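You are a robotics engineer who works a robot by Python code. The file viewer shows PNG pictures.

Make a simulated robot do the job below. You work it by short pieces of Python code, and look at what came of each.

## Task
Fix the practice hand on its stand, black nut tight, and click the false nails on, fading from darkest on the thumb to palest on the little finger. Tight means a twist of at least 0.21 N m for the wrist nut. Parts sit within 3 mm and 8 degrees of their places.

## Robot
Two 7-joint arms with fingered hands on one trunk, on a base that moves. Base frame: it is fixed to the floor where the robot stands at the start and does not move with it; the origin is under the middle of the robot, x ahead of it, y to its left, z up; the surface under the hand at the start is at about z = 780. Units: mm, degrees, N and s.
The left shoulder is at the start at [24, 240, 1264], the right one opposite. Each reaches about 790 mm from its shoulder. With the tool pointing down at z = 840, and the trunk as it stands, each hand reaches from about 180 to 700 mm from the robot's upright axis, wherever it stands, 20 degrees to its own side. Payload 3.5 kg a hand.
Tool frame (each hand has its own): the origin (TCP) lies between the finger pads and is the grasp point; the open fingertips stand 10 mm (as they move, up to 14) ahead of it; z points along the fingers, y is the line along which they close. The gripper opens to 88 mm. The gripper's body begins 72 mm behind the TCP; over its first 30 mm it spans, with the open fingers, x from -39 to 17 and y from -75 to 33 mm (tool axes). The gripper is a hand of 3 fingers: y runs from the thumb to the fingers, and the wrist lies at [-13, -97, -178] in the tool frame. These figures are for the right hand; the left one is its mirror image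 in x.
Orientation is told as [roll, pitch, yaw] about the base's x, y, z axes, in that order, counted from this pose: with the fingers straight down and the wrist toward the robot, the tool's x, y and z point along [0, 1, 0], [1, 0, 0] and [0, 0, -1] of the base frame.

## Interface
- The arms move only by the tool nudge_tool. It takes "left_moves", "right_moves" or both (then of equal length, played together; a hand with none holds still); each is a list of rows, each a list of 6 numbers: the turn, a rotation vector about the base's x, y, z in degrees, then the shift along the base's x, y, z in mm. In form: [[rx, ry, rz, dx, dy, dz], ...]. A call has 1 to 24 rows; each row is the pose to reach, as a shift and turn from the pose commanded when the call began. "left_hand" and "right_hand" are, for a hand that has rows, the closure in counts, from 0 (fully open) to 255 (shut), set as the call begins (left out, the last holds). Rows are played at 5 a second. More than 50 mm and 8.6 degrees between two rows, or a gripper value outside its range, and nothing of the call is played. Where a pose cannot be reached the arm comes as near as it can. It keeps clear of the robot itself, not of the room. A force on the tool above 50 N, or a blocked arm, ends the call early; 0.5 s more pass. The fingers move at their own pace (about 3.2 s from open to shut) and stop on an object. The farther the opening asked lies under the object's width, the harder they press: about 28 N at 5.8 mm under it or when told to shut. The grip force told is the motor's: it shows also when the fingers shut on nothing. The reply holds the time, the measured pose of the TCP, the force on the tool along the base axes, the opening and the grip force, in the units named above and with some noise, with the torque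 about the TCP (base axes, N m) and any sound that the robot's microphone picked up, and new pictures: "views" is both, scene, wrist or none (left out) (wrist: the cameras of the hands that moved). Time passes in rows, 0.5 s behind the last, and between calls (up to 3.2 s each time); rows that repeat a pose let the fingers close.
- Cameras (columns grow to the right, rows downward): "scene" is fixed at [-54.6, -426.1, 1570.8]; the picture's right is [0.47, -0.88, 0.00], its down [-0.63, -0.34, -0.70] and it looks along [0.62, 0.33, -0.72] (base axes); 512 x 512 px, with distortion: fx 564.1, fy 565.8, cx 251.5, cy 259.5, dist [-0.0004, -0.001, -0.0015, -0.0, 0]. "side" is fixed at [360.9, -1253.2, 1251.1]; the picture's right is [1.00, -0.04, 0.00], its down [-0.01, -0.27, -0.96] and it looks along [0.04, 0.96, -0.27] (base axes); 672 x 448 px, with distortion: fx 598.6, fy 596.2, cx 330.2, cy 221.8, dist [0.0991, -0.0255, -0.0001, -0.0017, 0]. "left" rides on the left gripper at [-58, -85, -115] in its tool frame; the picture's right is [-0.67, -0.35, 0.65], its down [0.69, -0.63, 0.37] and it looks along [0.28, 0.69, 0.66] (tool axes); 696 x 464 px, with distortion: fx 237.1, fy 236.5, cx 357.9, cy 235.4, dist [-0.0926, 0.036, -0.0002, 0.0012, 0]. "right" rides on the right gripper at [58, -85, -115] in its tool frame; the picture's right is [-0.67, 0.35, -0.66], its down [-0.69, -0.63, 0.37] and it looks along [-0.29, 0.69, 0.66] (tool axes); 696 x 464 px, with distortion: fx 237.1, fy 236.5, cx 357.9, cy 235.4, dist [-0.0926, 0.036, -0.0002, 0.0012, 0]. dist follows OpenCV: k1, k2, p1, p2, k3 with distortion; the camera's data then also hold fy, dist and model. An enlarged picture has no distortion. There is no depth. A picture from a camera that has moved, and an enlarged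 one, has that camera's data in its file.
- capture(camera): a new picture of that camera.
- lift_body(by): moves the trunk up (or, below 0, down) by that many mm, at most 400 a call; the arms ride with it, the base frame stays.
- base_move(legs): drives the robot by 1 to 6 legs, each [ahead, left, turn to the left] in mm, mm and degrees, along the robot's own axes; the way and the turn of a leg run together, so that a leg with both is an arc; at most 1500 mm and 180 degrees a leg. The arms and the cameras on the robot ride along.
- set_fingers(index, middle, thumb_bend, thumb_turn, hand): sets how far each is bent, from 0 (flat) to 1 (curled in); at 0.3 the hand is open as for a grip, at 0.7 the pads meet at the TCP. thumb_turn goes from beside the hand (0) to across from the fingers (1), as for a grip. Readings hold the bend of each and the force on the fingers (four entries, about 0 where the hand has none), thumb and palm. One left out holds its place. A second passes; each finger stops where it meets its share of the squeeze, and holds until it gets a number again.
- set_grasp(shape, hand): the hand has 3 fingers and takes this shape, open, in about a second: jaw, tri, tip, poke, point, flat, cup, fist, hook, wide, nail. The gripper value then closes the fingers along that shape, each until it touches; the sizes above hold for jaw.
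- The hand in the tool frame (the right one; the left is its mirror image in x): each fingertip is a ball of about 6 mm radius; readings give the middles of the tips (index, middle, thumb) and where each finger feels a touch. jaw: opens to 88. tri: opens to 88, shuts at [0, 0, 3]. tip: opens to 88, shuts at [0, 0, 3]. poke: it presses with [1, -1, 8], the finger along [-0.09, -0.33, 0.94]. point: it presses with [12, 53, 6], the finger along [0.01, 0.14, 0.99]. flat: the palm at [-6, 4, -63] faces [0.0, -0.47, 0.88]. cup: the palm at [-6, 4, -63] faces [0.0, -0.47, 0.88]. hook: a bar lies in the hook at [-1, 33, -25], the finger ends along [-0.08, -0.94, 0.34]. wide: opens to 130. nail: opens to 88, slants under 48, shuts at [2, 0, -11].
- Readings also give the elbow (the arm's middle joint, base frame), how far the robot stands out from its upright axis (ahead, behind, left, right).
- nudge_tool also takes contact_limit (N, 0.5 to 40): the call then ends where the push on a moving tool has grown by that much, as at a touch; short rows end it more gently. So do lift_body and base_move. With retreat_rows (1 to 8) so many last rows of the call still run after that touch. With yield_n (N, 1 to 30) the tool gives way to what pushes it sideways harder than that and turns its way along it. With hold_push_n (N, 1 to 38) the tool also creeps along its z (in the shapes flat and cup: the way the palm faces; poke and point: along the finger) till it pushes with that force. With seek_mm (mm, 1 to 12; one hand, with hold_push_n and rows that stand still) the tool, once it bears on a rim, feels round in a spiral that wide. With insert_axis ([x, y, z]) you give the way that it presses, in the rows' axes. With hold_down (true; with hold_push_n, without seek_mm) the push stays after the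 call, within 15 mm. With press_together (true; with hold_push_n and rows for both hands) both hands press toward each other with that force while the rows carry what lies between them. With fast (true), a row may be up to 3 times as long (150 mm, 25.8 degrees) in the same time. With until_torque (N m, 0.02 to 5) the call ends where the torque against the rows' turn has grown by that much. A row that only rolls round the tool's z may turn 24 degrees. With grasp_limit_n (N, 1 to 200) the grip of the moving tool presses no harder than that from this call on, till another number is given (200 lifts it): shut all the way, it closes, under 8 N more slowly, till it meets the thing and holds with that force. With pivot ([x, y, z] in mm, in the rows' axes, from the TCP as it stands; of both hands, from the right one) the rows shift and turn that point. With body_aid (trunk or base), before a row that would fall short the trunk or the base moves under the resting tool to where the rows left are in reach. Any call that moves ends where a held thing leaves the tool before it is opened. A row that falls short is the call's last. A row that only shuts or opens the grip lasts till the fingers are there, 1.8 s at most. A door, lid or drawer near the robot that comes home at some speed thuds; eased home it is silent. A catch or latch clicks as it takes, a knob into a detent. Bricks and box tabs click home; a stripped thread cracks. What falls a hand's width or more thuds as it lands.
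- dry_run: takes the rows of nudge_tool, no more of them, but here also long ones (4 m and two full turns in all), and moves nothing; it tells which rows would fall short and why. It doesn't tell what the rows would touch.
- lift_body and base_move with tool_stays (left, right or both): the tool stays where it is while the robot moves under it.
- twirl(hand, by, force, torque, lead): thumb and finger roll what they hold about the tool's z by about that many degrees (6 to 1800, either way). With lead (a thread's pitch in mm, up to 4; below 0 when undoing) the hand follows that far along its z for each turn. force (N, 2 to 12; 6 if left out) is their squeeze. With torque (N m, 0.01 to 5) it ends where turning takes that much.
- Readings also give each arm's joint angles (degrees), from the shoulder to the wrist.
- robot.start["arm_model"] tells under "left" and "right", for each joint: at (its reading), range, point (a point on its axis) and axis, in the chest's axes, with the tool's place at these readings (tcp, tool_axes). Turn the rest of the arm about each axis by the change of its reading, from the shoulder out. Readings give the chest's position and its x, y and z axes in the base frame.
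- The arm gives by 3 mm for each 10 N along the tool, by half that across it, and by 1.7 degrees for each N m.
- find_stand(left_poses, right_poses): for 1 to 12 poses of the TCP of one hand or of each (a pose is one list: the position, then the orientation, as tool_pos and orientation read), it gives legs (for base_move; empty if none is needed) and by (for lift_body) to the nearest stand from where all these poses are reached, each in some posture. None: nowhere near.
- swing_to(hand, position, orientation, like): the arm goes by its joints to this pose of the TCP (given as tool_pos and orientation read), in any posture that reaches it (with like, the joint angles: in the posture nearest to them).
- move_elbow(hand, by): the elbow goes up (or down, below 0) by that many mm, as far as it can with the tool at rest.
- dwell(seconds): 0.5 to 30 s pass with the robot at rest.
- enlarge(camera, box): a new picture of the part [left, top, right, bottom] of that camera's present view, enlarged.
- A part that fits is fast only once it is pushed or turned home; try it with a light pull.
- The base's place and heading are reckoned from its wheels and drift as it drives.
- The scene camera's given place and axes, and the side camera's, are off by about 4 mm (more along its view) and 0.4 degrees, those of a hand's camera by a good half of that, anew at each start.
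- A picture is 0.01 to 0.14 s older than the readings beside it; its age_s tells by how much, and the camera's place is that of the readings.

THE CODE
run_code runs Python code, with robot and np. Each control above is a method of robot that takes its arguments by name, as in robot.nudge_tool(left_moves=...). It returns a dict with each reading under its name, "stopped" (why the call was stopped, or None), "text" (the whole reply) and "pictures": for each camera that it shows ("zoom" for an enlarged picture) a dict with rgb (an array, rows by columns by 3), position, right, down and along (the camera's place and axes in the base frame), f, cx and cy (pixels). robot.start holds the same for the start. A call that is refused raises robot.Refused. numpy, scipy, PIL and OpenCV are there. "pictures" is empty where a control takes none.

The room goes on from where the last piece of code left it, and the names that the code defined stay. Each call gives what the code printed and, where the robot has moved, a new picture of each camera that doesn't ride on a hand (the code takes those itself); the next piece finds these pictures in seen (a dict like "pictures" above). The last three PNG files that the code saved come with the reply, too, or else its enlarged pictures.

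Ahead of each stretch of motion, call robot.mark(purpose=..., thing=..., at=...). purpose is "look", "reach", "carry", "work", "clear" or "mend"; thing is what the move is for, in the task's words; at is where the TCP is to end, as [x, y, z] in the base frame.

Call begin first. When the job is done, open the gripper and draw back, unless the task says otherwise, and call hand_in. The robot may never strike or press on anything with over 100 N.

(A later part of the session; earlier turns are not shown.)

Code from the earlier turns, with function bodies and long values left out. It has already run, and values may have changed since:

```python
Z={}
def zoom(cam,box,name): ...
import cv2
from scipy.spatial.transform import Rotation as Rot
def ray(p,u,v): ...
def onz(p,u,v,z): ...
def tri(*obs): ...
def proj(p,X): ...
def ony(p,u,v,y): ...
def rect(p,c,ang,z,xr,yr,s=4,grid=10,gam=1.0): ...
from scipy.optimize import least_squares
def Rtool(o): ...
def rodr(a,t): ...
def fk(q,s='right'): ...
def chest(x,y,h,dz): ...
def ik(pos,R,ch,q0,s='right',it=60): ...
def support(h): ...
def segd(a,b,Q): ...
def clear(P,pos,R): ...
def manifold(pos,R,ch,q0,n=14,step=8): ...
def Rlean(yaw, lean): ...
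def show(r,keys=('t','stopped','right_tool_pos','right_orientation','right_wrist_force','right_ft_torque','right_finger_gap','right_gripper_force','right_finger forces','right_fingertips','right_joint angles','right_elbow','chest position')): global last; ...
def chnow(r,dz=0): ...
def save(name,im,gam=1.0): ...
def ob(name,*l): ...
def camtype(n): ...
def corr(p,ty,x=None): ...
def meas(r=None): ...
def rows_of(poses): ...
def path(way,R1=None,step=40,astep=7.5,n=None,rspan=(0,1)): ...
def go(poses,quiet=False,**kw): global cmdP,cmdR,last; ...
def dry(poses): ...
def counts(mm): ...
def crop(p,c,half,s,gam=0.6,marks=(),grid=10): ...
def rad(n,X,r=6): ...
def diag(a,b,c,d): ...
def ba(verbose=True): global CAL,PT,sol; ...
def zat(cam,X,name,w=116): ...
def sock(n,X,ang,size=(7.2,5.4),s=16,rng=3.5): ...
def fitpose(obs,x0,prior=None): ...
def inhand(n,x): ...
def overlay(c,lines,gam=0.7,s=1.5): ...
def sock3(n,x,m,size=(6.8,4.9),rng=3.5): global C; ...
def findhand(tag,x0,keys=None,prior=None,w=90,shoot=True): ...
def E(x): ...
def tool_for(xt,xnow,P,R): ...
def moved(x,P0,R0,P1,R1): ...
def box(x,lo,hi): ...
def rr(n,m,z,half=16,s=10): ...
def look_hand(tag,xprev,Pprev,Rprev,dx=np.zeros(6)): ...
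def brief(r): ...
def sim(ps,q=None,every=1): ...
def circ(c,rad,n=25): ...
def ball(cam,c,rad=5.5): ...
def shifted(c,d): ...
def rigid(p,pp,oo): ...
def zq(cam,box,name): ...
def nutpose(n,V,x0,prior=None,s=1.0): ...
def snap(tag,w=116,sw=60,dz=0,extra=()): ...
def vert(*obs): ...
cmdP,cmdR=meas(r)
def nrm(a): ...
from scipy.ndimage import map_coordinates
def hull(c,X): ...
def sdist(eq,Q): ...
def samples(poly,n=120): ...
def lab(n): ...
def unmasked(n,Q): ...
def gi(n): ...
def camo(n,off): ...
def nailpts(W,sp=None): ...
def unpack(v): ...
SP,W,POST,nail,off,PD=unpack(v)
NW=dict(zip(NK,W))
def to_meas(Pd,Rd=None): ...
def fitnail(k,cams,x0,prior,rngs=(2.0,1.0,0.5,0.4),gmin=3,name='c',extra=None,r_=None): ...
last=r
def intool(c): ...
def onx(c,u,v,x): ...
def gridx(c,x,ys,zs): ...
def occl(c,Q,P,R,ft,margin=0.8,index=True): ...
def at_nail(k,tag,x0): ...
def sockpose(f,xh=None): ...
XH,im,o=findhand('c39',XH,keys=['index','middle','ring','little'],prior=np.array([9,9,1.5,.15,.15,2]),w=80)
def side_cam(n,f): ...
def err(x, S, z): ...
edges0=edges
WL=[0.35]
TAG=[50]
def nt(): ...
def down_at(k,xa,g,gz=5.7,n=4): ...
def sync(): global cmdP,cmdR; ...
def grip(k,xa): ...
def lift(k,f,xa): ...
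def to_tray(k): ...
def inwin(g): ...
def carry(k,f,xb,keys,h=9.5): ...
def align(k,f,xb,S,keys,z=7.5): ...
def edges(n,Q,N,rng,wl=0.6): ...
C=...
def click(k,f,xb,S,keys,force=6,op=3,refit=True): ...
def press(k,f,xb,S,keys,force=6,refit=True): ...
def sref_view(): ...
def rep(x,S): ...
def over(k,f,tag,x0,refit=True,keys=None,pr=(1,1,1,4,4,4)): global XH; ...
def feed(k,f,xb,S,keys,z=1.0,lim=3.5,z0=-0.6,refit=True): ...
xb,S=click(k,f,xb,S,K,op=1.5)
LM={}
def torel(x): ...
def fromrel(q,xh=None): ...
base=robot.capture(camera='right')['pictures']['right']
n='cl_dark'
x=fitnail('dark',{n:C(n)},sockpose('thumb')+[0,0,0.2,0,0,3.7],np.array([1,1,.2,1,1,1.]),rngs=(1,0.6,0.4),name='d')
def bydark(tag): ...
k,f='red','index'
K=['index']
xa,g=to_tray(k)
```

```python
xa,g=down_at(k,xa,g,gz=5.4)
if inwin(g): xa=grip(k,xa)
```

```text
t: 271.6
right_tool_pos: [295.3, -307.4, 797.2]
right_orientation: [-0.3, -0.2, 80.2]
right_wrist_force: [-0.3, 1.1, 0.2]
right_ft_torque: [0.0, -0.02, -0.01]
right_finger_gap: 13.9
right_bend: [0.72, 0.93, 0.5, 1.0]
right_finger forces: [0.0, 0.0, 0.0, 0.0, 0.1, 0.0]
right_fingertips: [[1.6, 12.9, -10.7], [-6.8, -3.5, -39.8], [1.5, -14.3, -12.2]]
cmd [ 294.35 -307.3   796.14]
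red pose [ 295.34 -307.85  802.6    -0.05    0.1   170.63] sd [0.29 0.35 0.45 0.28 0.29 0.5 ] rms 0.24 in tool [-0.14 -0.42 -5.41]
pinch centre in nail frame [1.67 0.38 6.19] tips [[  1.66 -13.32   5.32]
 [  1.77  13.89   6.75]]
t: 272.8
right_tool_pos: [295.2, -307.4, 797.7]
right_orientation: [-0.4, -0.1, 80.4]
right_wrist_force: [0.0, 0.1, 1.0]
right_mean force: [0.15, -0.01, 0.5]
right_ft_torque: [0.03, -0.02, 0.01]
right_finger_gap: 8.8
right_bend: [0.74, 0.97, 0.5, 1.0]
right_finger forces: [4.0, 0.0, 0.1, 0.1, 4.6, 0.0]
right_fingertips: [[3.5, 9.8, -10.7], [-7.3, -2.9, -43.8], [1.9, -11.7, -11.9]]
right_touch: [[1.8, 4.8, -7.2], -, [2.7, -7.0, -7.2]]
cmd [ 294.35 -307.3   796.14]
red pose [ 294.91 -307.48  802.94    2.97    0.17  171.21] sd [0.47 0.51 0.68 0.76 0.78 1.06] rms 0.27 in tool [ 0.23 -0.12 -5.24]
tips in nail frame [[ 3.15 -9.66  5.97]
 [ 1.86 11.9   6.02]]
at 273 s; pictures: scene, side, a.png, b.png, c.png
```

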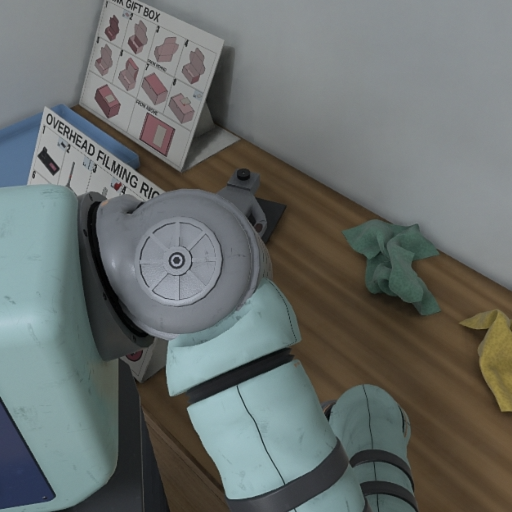

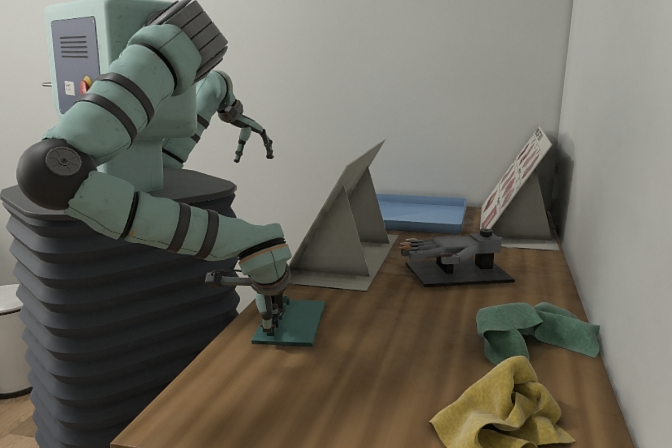

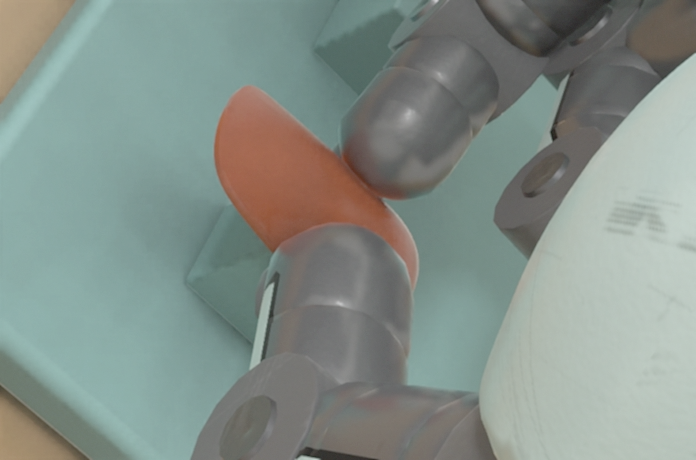

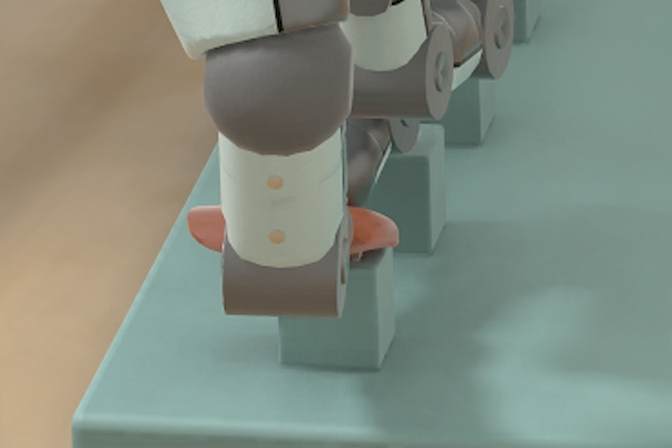

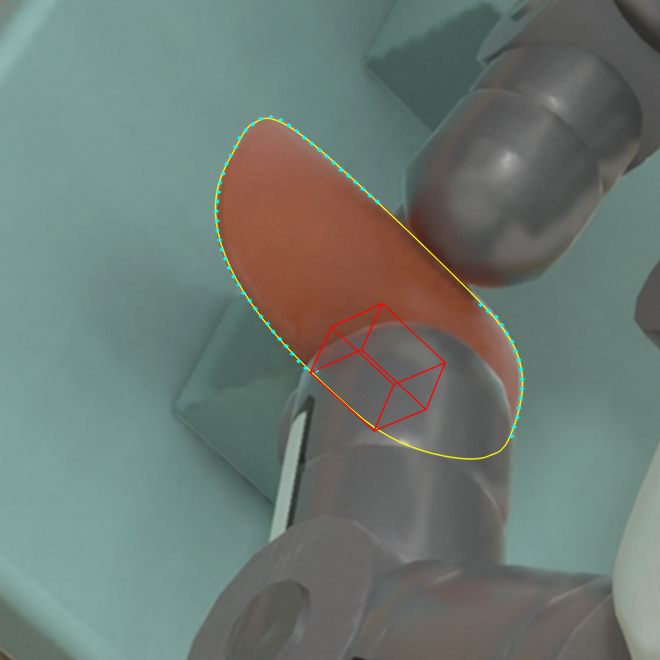

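```python
XH[:3]=[759.6,8.9,830.4]
xb,ok=lift(k,f,xa);print(ok)
```

```text
t: 274.5
right_tool_pos: [293.5, -308.7, 822.5]
right_orientation: [-0.4, -0.2, 80.4]
right_wrist_force: [-0.6, -0.3, 0.0]
right_ft_torque: [-0.01, 0.01, 0.0]
right_finger_gap: 7.6
right_bend: [0.74, 0.99, 0.5, 1.0]
right_finger forces: [5.0, 0.0, 0.0, 0.0, 4.7, 0.0]
right_fingertips: [[3.5, 9.8, -10.7], [-7.2, -2.0, -47.2], [2.4, -9.9, -11.4]]
right_touch: [[2.3, 4.6, -6.5], -, [3.1, -7.3, -7.6]]
cmd [ 294.35 -307.3   822.14]
red pose [ 293.08 -309.12  827.75    3.48   -0.79  171.11] sd [0.44 0.49 0.66 0.73 0.78 1.1 ] rms 0.27 in tool [ 0.31 -0.46 -5.26]
True
at 274 s; pictures: scene, side, a.png, b.png, c.png
```

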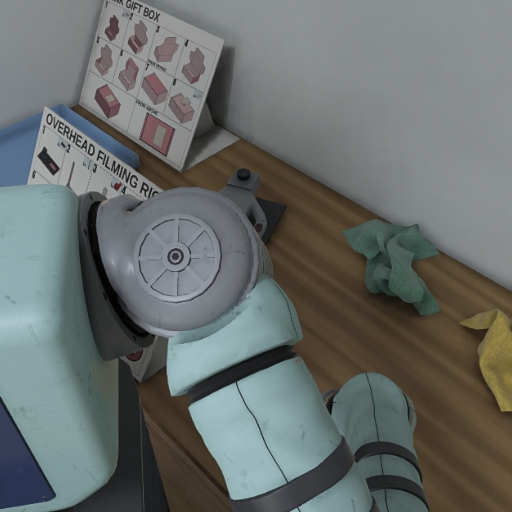

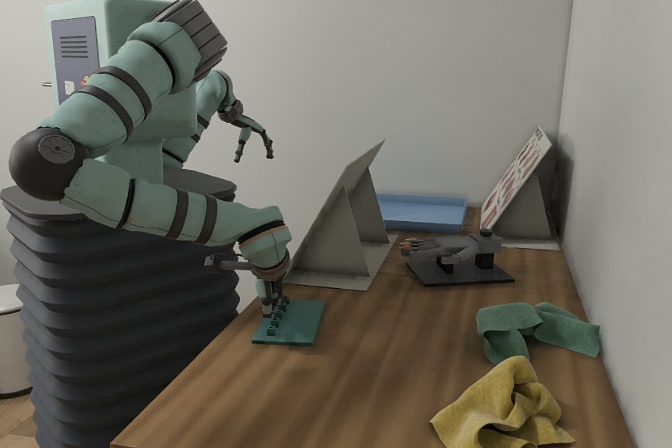

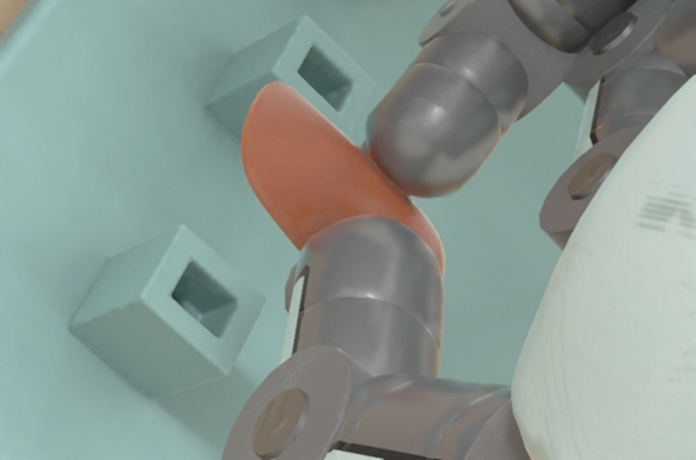

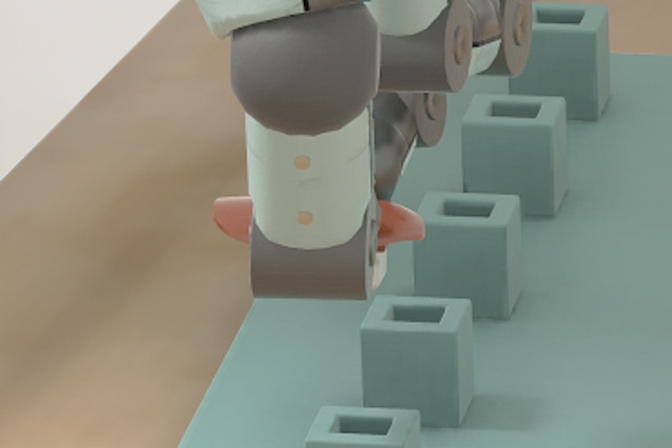

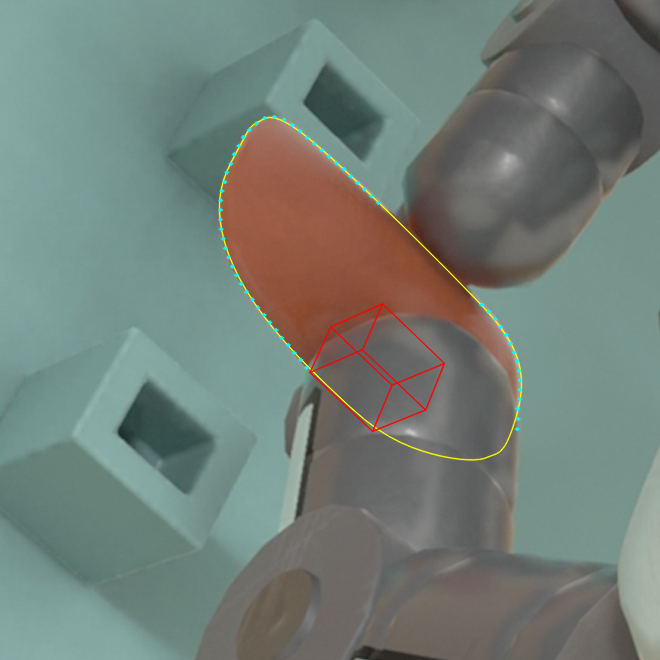

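```python
def carry(k,f,xb,keys,h=9.5,refit=True):
    Pa,Ra=meas()
    Pt,Rt=tool_for(sockpose(f)+[0.0,-0.8,h,0,0,-0.5],np.r_[xb[:3],0.7*xb[3:5],xb[5]],Pa,Ra)
    ps=path([[555,-245,878],Pt+[2,-25,18],Pt],Rt,n=17);sim(ps,every=0);dry(ps)
    r=go(ps,quiet=True);brief(r);print(r['right_elbow']);WL[0]=0.1
    return over(k,f,nt(),moved(xb,Pa,Ra,*meas()),keys=keys,refit=refit)
def align(k,f,xb,S,keys,z=7.5,refit=True,gain=1.0):
    Pa,Ra=meas();xt=np.r_[xb[:3],0.4*xb[3:5],S[5]];dR=E(xt)@E(xb).T
    xm=moved(xb,Pa,Ra,Pa,dR@Ra)
    r=go([(cmdP+gain*err(xm,S,z),dR@cmdR)],quiet=True);print(r['right_tool_pos'],r['right_finger forces'])
    return over(k,f,nt(),moved(xb,Pa,Ra,*meas()),keys=keys,refit=refit)
xb,S=carry(k,f,xb,K,h=10,refit=bydark)
```

```text
min clearance ('fing', 97) max err 0.1
['every row is in reach']
t: 278.9
right_tool_pos: [592.7, -47.9, 850.1]
right_orientation: [-0.7, -2.5, 94.5]
right_wrist_force: [-0.3, -0.1, -0.3]
right_ft_torque: [-0.01, -0.03, -0.02]
right_finger_gap: 7.1
right_bend: [0.74, 0.99, 0.5, 1.0]
right_finger forces: [4.6, 0.0, 0.0, 0.1, 4.9, 0.0]
right_fingertips: [[3.5, 9.8, -10.7], [-7.2, -2.0, -47.2], [2.4, -9.9, -11.4]]
right_touch: [[2.2, 5.1, -6.2], -, [3.4, -6.5, -7.1]]
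cmd [592.73 -48.39 851.02]
[387.8, -333.8, 1044.5]
dark pose [ 648.73  -80.4   853.63   -0.46   -4.26 -167.65] sd [0.76 0.44 0.7  0.1  0.44 0.78] rms 5.86 in tool [-53.37 -36.61  -4.48]
XH by dark [752.34   6.6  837.48  -0.07   0.04 185.78]
red pose [592.38 -47.32 852.94  -0.66  -4.98 186.74] sd [0.23 0.31 0.25 0.59 1.23 1.79] rms 0.61 in tool [ 0.24  0.73 -2.81]
origin in socket frame [-7.54 -2.55 -0.39] peg end [-7.02 -2.61 -6.37] yaw 1.0
at 279 s; pictures: scene, side, b.png, d.png, c.png
```

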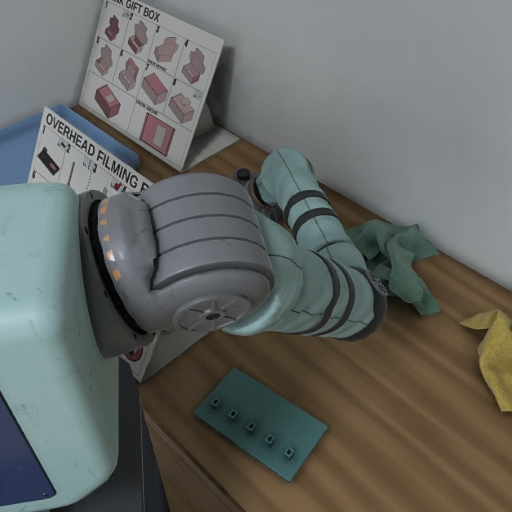

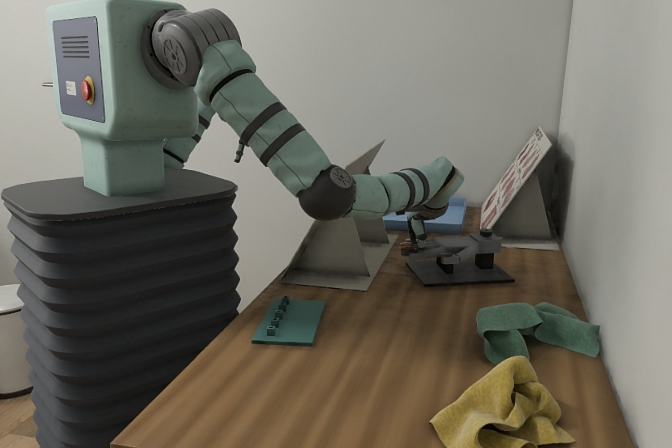

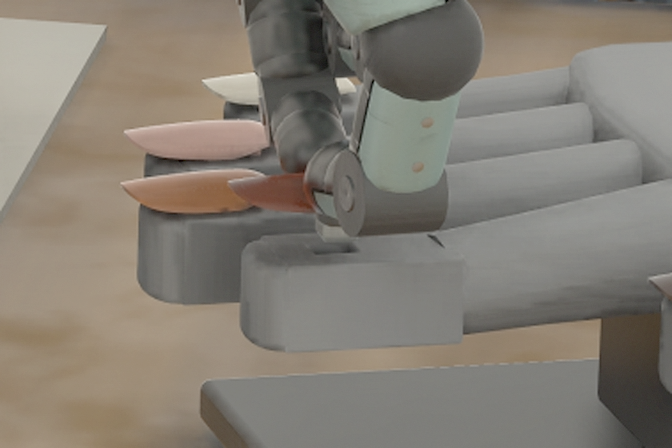

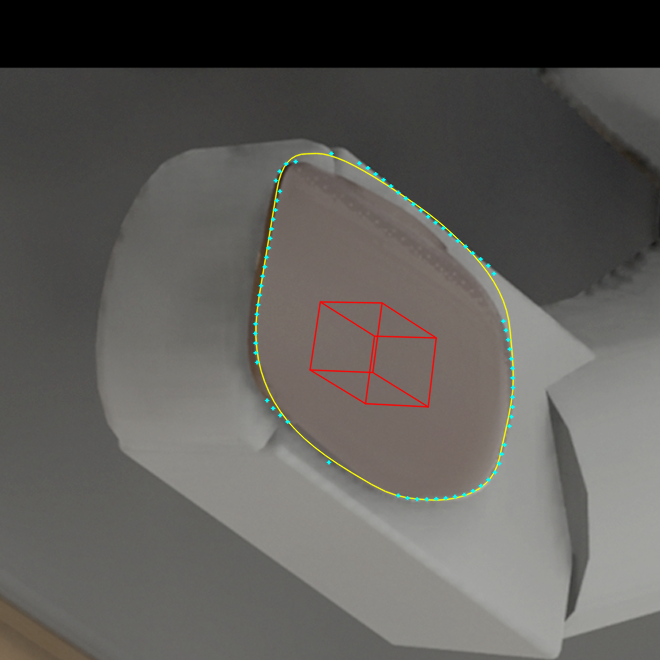

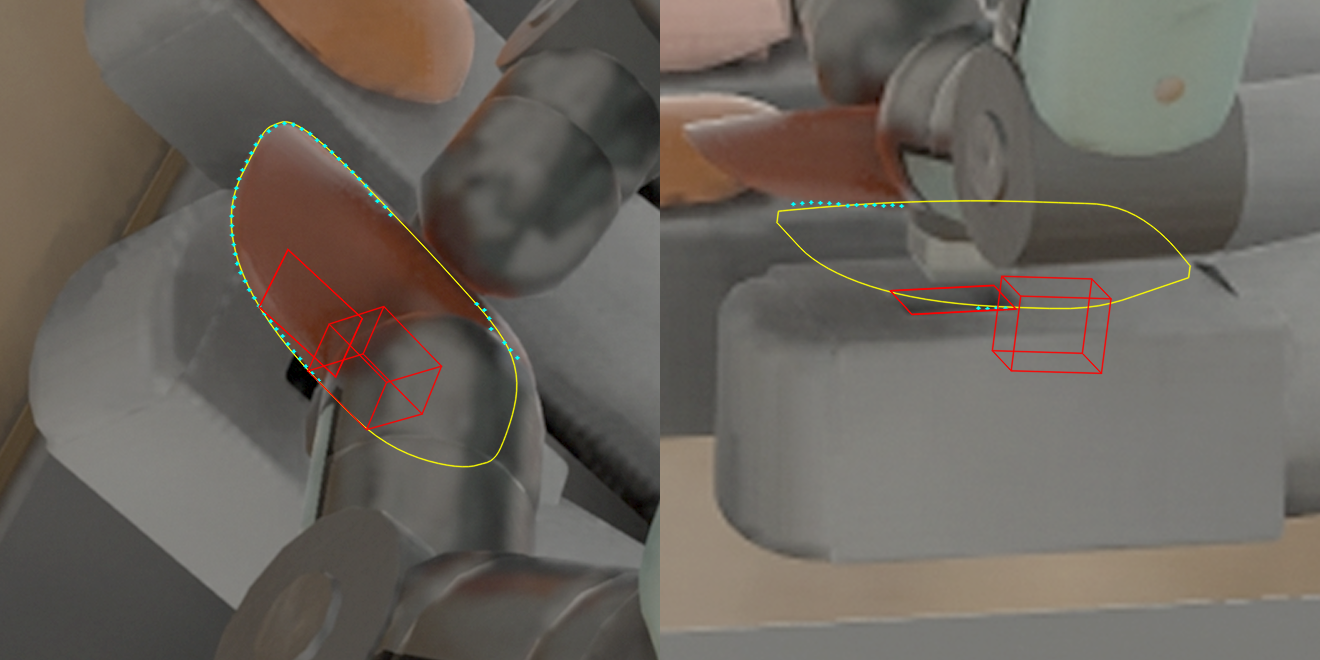

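```python
def lm_score(q,n,x,wl):
    c=C(n);P,R=meas();Q,N=samples(hull(c,nailpts(NW[q])@E(x).T+x[:3])[0],100);L=LABS[n]
    ok=~occl(c,Q,P,R,last['right_fingertips']);v=lambda p:np.stack([map_coordinates(L[...,i],[p[:,1],p[:,0]],order=1,mode='nearest') for i in range(3)],-1)
    d=v(Q-2.5*N)-v(Q+2.5*N)
    s=np.clip(-d[:,0]*wl,-3,3)+np.clip(d[:,1],-8,8)
    return (s*ok).sum()
LABS={}
def bylm(tag,names=('dark','orange')):
    xh=XH.copy();xh[2]=830.4;out=[];tiles=[]
    for q in names:
        n='cl%s_%s'%(tag,q);x0=fromrel(LM[q],xh);x0[5]%=360;zat('right',x0[:3],n,90);LABS[n]=lab(n);wl=0.5 if q=='dark' else 0
        G=[(a,b) for a in np.arange(-3.5,3.6,.5) for b in np.arange(-3.5,3.6,.5)];d=np.array(max(G,key=lambda d:lm_score(q,n,x0+np.r_[d,0,0,0,0],wl)))
        c=C(n);M=nailpts(NW[q])@E(x0).T+x0[:3];ppm=c['f']/((x0[:3]-c['position'])@c['along']);P,R=meas()
        for rng in (0.5,0.4,0.3):
            Q,N=samples(hull(c,M+np.r_[d,0])[0],100);Qe,g=edges0(n,Q,N,max(3,rng*ppm),0.6 if q=='dark' else 0.1);ok=(g>3)&~occl(c,Q,P,R,last['right_fingertips'])
            d=least_squares(lambda d:sdist(hull(c,M+np.r_[d,0])[1],Qe[ok])/ppm/.15,d,loss='cauchy',x_scale=0.1,diff_step=None).x
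        out.append(d);im=np.clip((Z[n]['rgb']/255.)**0.65*255,0,255).astype(np.uint8).copy()
        cv2.polylines(im,[np.round(hull(c,M+np.r_[d,0])[0]*16).astype(np.int32)],True,(255,255,0),1,cv2.LINE_AA,4);tiles.append(im)
    save('d',np.hstack(tiles));xh[:2]+=np.mean(out,0);print('XH by landmarks',xh,out);return xh
XH=np.array([759.6,8.9,830.4,-0.07,0.04,185.78])
P,R=meas();x0=np.r_[P+R@[0.31,-0.46,-5.0],1.0,-0.2,185.3]
xb,S=over(k,f,nt(),x0,refit=bylm)
```

```text
XH by landmarks [759.48  10.34 830.4   -0.07   0.04 185.78] [array([0.14, 1.56]), array([-0.38,  1.32])]
red pose [592.62 -48.55 854.29   0.6   -1.68 183.66] sd [0.14 0.26 0.21 0.49 0.87 1.32] rms 0.35 in tool [ 0.08 -0.46 -4.21]
origin in socket frame [-0.18  1.69  8.06] peg end [0.   1.75 2.06] yaw -2.1
at 279 s; pictures: b.png, d.png, c.png
```

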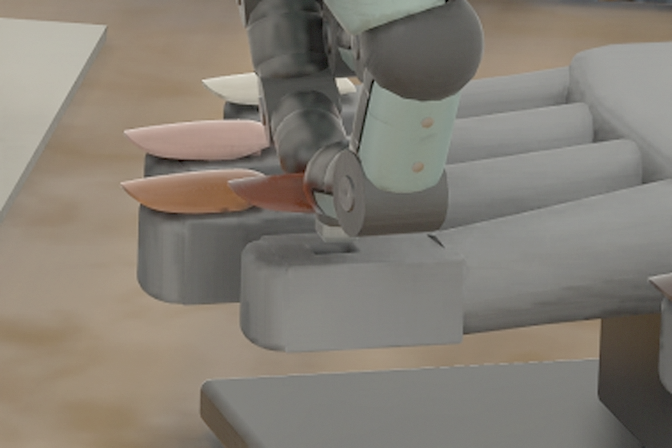

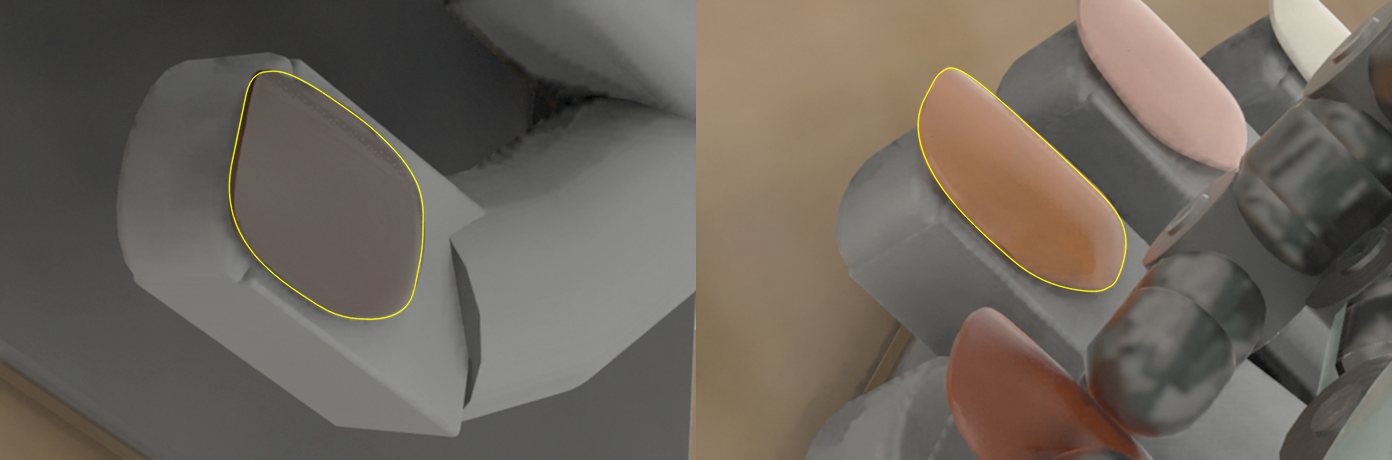

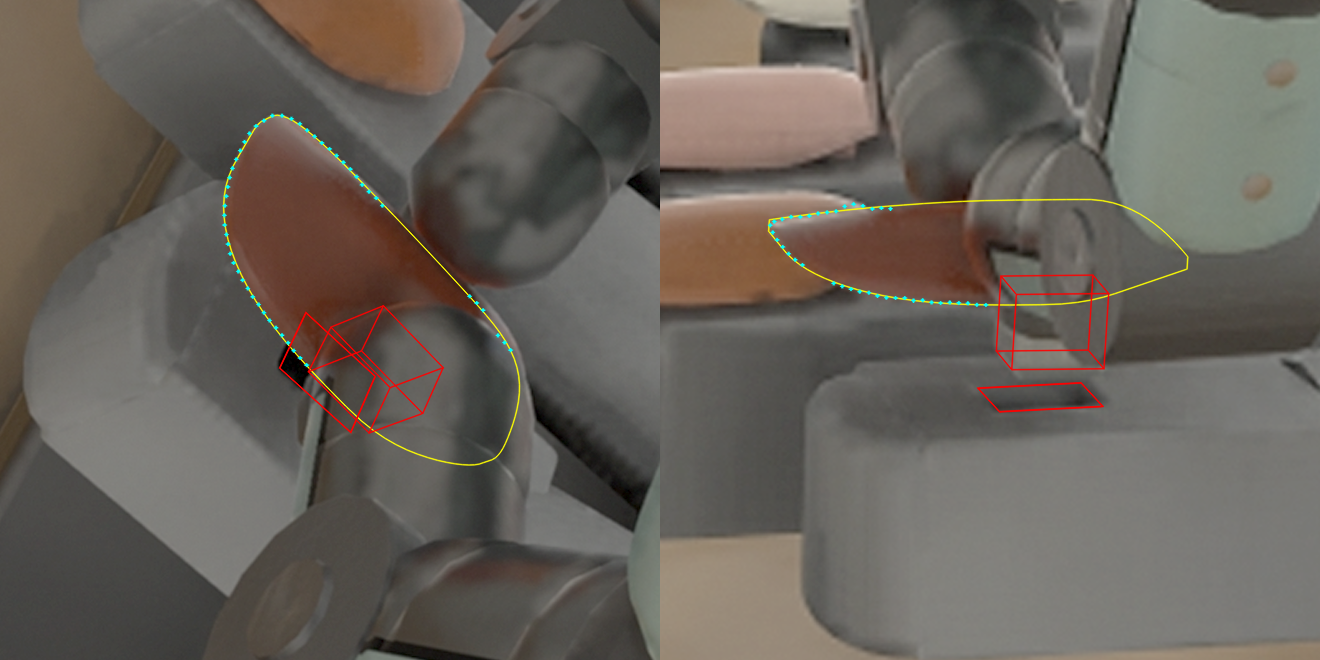

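```python
t=TAG[0];cams={'c%d_t'%t:C('c%d_t'%t),'d%d'%t:side_cam('d%d'%t,f)}
WL[0]=0.5
x0=xb.copy();x0[1]+=0.5;x0[4]=0;x0[5]=185.5
x=fitnail(k,cams,x0,np.array([1,1,1,4,4,4.]),rngs=(0.6,0.5,0.4,0.3,0.3),gmin=1.5,extra=box(S,[-3.4,-2.45,0],[3.4,2.45,0]));rep(x,S)
x1=fitnail(k,{'c%d_t'%t:C('c%d_t'%t)},x0,np.array([1,1,1,4,4,4.]),rngs=(0.6,0.5,0.4,0.3,0.3),gmin=1.5,extra=box(S,[-3.4,-2.45,0],[3.4,2.45,0]),name='b');rep(x1,S)
```

```text
red pose [592.65 -48.19 854.51  -0.66  -1.02 185.57] sd [0.09 0.18 0.13 0.48 0.47 0.92] rms 0.36 in tool [ 0.02 -0.1  -4.42]
origin in socket frame [-0.24  1.34  8.28] peg end [-0.14  1.27  2.28] yaw -0.2
red pose [592.66 -48.3  854.6   -0.32  -0.57 184.94] sd [0.33 0.62 0.65 0.76 0.81 1.19] rms 0.29 in tool [ 0.01 -0.2  -4.51]
origin in socket frame [-0.24  1.45  8.37] peg end [-0.18  1.42  2.37] yaw -0.8
at 279 s; pictures: c.png, b.png
```

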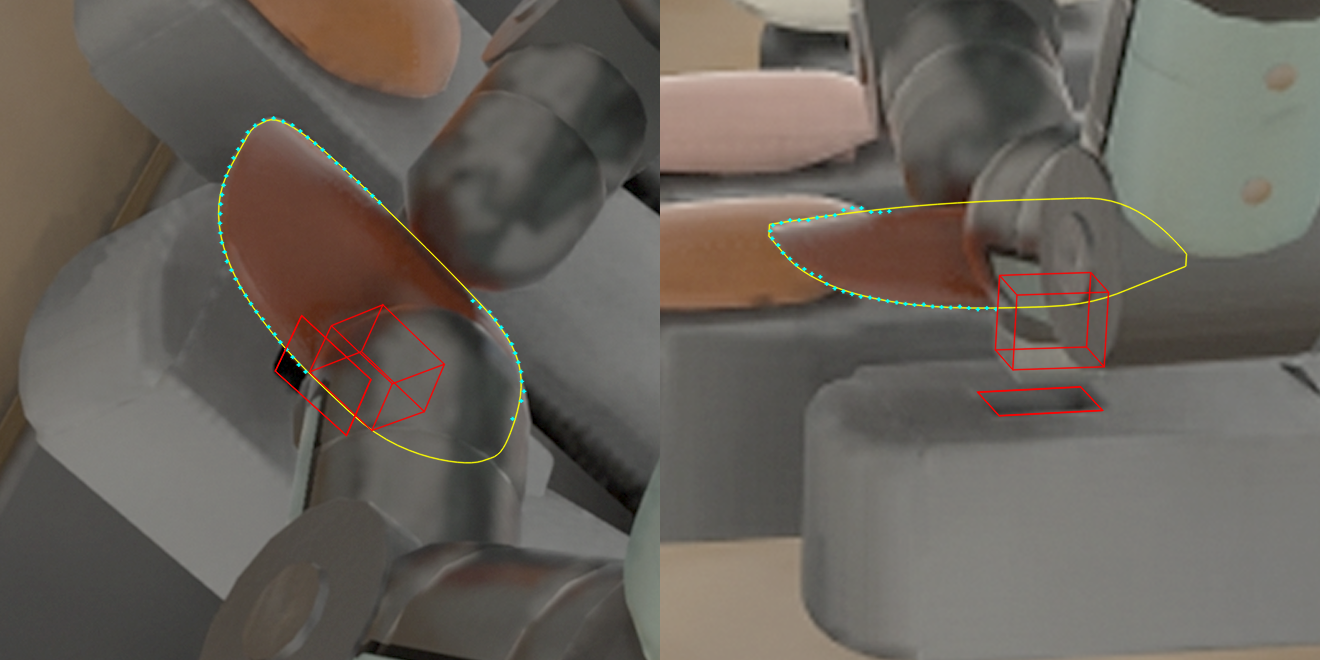

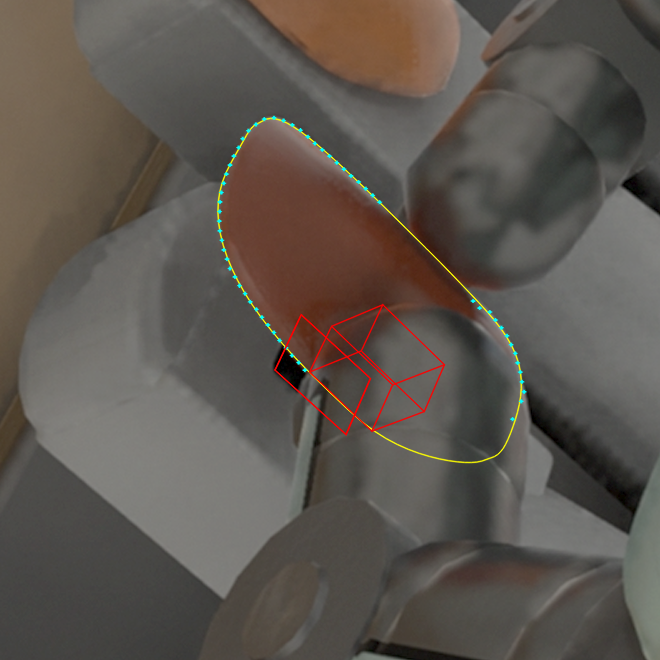

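```python
xb=(x+x1)/2;xb[:3]=S[:3]+E(S)@[-0.3,1.0,8.3]
xb,S=feed(k,f,xb,S,K,z=1.5,lim=3,refit=bylm)
```

```text
t: 280.5
right_tool_pos: [593.7, -47.9, 844.6]
right_orientation: [-0.6, -2.6, 94.7]
right_wrist_force: [-0.2, 1.5, 0.1]
right_ft_torque: [0.01, 0.04, 0.0]
right_finger_gap: 7.2
right_bend: [0.74, 0.99, 0.5, 1.0]
right_finger forces: [5.4, 0.0, 0.1, 0.0, 4.9, 0.0]
right_fingertips: [[3.5, 9.8, -10.7], [-7.2, -2.0, -47.2], [2.4, -9.9, -11.4]]
right_touch: [[1.9, 5.3, -6.2], -, [3.1, -6.7, -6.9]]
cmd [592.5  -47.45 844.22]
XH by landmarks [760.44   9.08 830.4   -0.07   0.04 185.78] [array([ 1.01, -1.33]), array([ 0.9, -1.2])]
red pose [593.6  -48.01 849.    -1.11  -1.27 186.53] sd [0.12 0.22 0.16 0.48 0.64 1.09] rms 0.29 in tool [ 0.06  0.1  -4.4 ]
origin in socket frame [-0.38 -0.1   2.77] peg end [-0.24 -0.22 -3.23] yaw 0.8
at 280 s; pictures: scene, side, b.png, d.png, c.png
```

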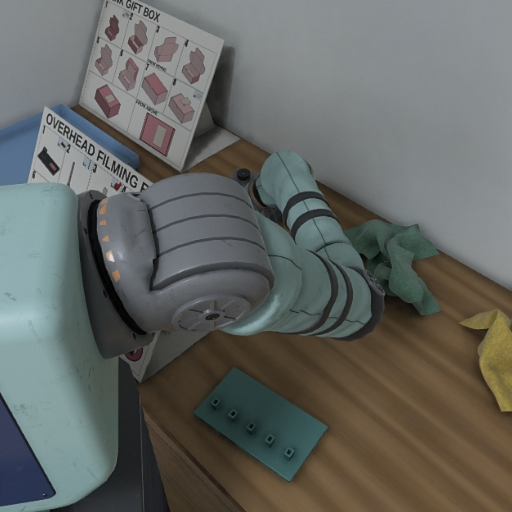

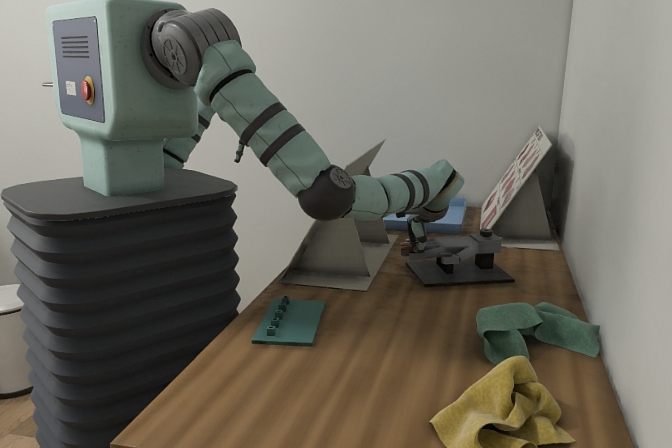

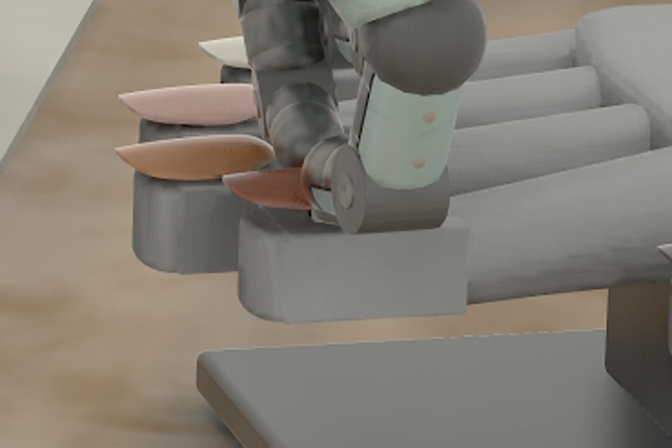

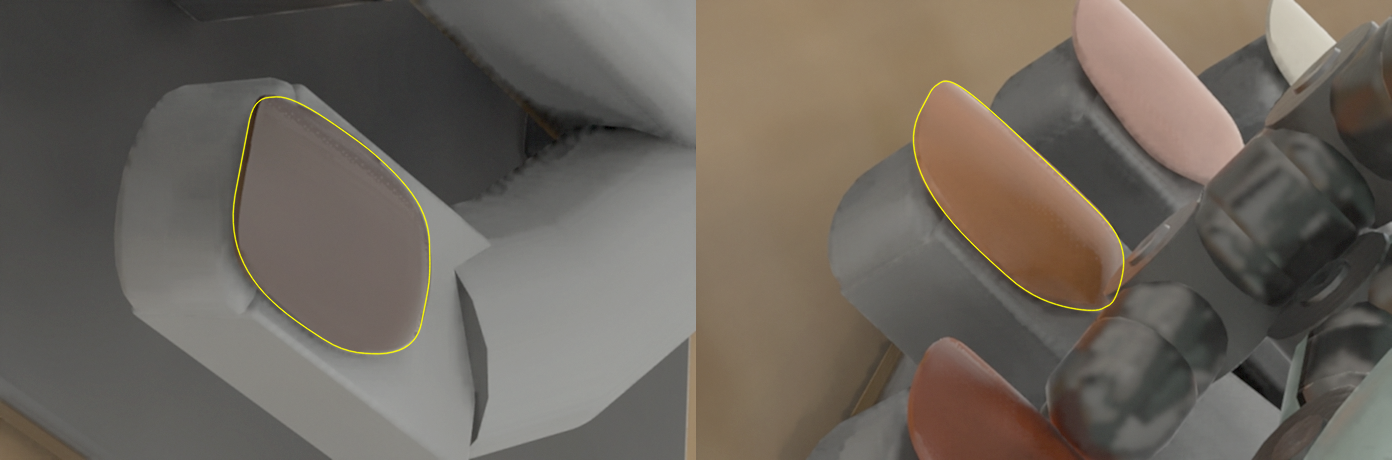

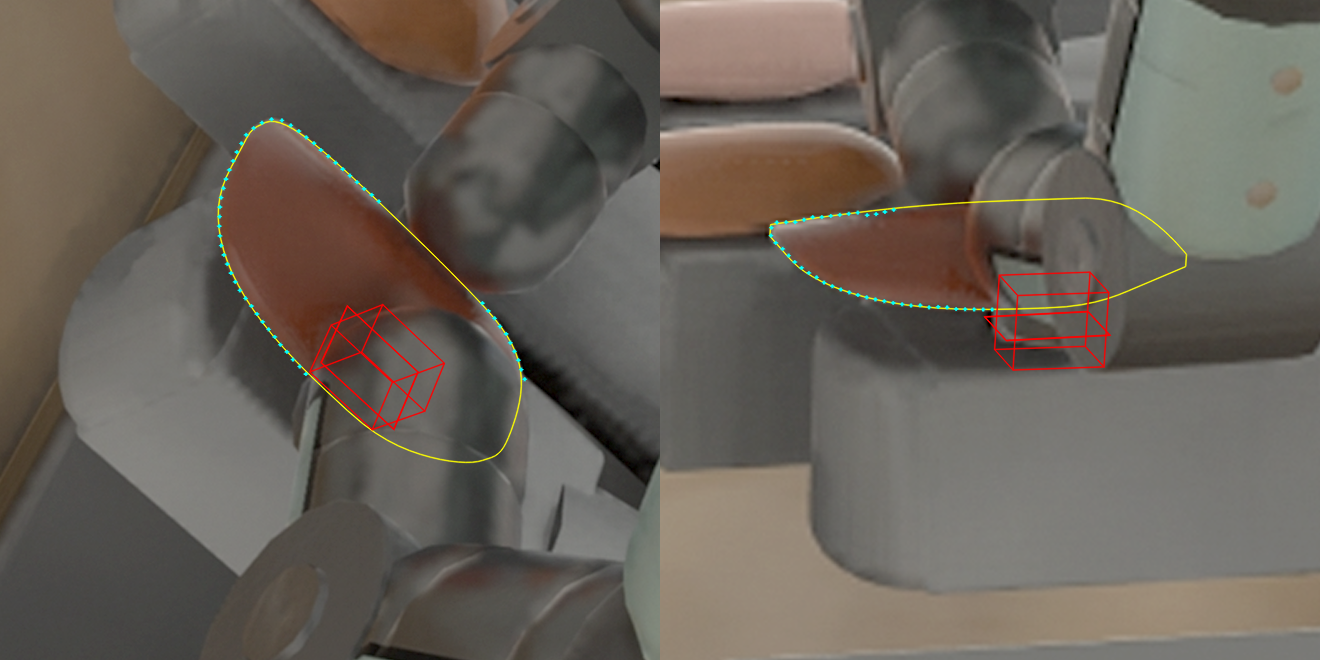

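```python
Pa,Ra=meas()
r=go([(cmdP+[0,0,-1.2],cmdR)],contact_limit=3,quiet=True);brief(r)
xb,S=over(k,f,nt(),moved(xb,Pa,Ra,*meas()),refit=bylm)
o=(xb[:3]-S[:3])@E(S)
if o[2]<2.6 and np.abs(o[:2]).max()<1.3:
    WL[0]=0.25
    xb,S=click(k,f,xb,S,K,op=1.8,refit=bylm)
```

```text
t: 281.0
right_tool_pos: [592.9, -46.9, 842.4]
right_orientation: [-0.7, -2.6, 94.7]
right_wrist_force: [-2.7, -0.6, 1.0]
right_ft_torque: [0.01, -0.04, 0.02]
right_finger_gap: 7.2
right_bend: [0.74, 0.99, 0.5, 1.0]
right_finger forces: [5.6, 0.0, 0.0, 0.0, 5.5, 0.1]
right_fingertips: [[3.5, 9.8, -10.7], [-7.2, -2.0, -47.2], [2.4, -9.9, -11.4]]
right_touch: [[1.4, 5.5, -5.6], -, [1.1, -5.4, -7.2]]
cmd [592.5  -47.45 843.02]
XH by landmarks [759.18   9.17 830.4   -0.07   0.04 185.78] [array([-1.43,  0.18]), array([-1.08,  0.02])]
red pose [592.33 -47.6  847.38  -1.12  -1.8  186.57] sd [0.14 0.24 0.19 0.48 0.78 1.2 ] rms 0.25 in tool [ 0.56 -0.43 -5.01]
origin in socket frame [-0.4  -0.41  1.15] peg end [-0.21 -0.52 -4.85] yaw 0.8
open 14.6 [0.1, 0.0, 0.1, 0.0, 0.0, 0.0] [-0.2, -0.2, 0.7] None
[595.9, -47.9, 854.0] [595.44 -47.47 854.78] None
XH by landmarks [759.68   8.58 830.4   -0.07   0.04 185.78] [array([ 0.31, -0.52]), array([ 0.7 , -0.67])]
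red pose [592.61 -48.39 847.56  -1.04  -0.27 191.4 ] sd [0.09 0.1  0.08 0.38 0.4  0.66] rms 0.33 in tool [ 3.38 -0.51  6.39]
origin in socket frame [-0.16 -0.24  1.33] peg end [-0.12 -0.34 -4.67] yaw 5.6
shut 0.0 [[ 0.86 -3.51 18.87]
 [-1.13  6.22 20.55]] None
t: 286.2
right_tool_pos: [596.3, -46.2, 845.4]
right_orientation: [-0.6, -2.6, 94.7]
right_wrist_force: [1.8, 0.6, 1.9]
right_mean force: [0.38, 0.35, 1.17]
right_ft_torque: [-0.03, 0.05, 0.01]
right_finger_gap: 0.0
right_bend: [0.77, 0.97, 0.53, 1.0]
right_finger forces: [4.7, 0.1, 0.0, 0.0, 0.0, 0.0]
right_fingertips: [[3.7, 1.7, -10.9], [-5.4, -3.3, -45.1], [3.0, -7.1, -12.4]]
right_touch: [[4.5, -3.0, -8.1], -, -]
heard: snap
cmd [596.3 -46.2 845.4]
lift [595.0, -48.9, 864.9] None
XH by landmarks [759.19   9.84 830.4   -0.07   0.04 185.78] [array([-0.49,  1.33]), array([-0.49,  1.18])]
red pose [592.06 -47.31 846.42  -1.25   0.02 190.33] sd [0.05 0.07 0.05 0.37 0.23 0.43] rms 0.29 in tool [ 3.02  0.99 18.5 ]
origin in socket frame [-0.09 -0.07  0.19] peg end [-0.08 -0.2  -5.8 ] yaw 4.6
at 287 s; pictures: scene, side, b.png, d.png, c.png
```

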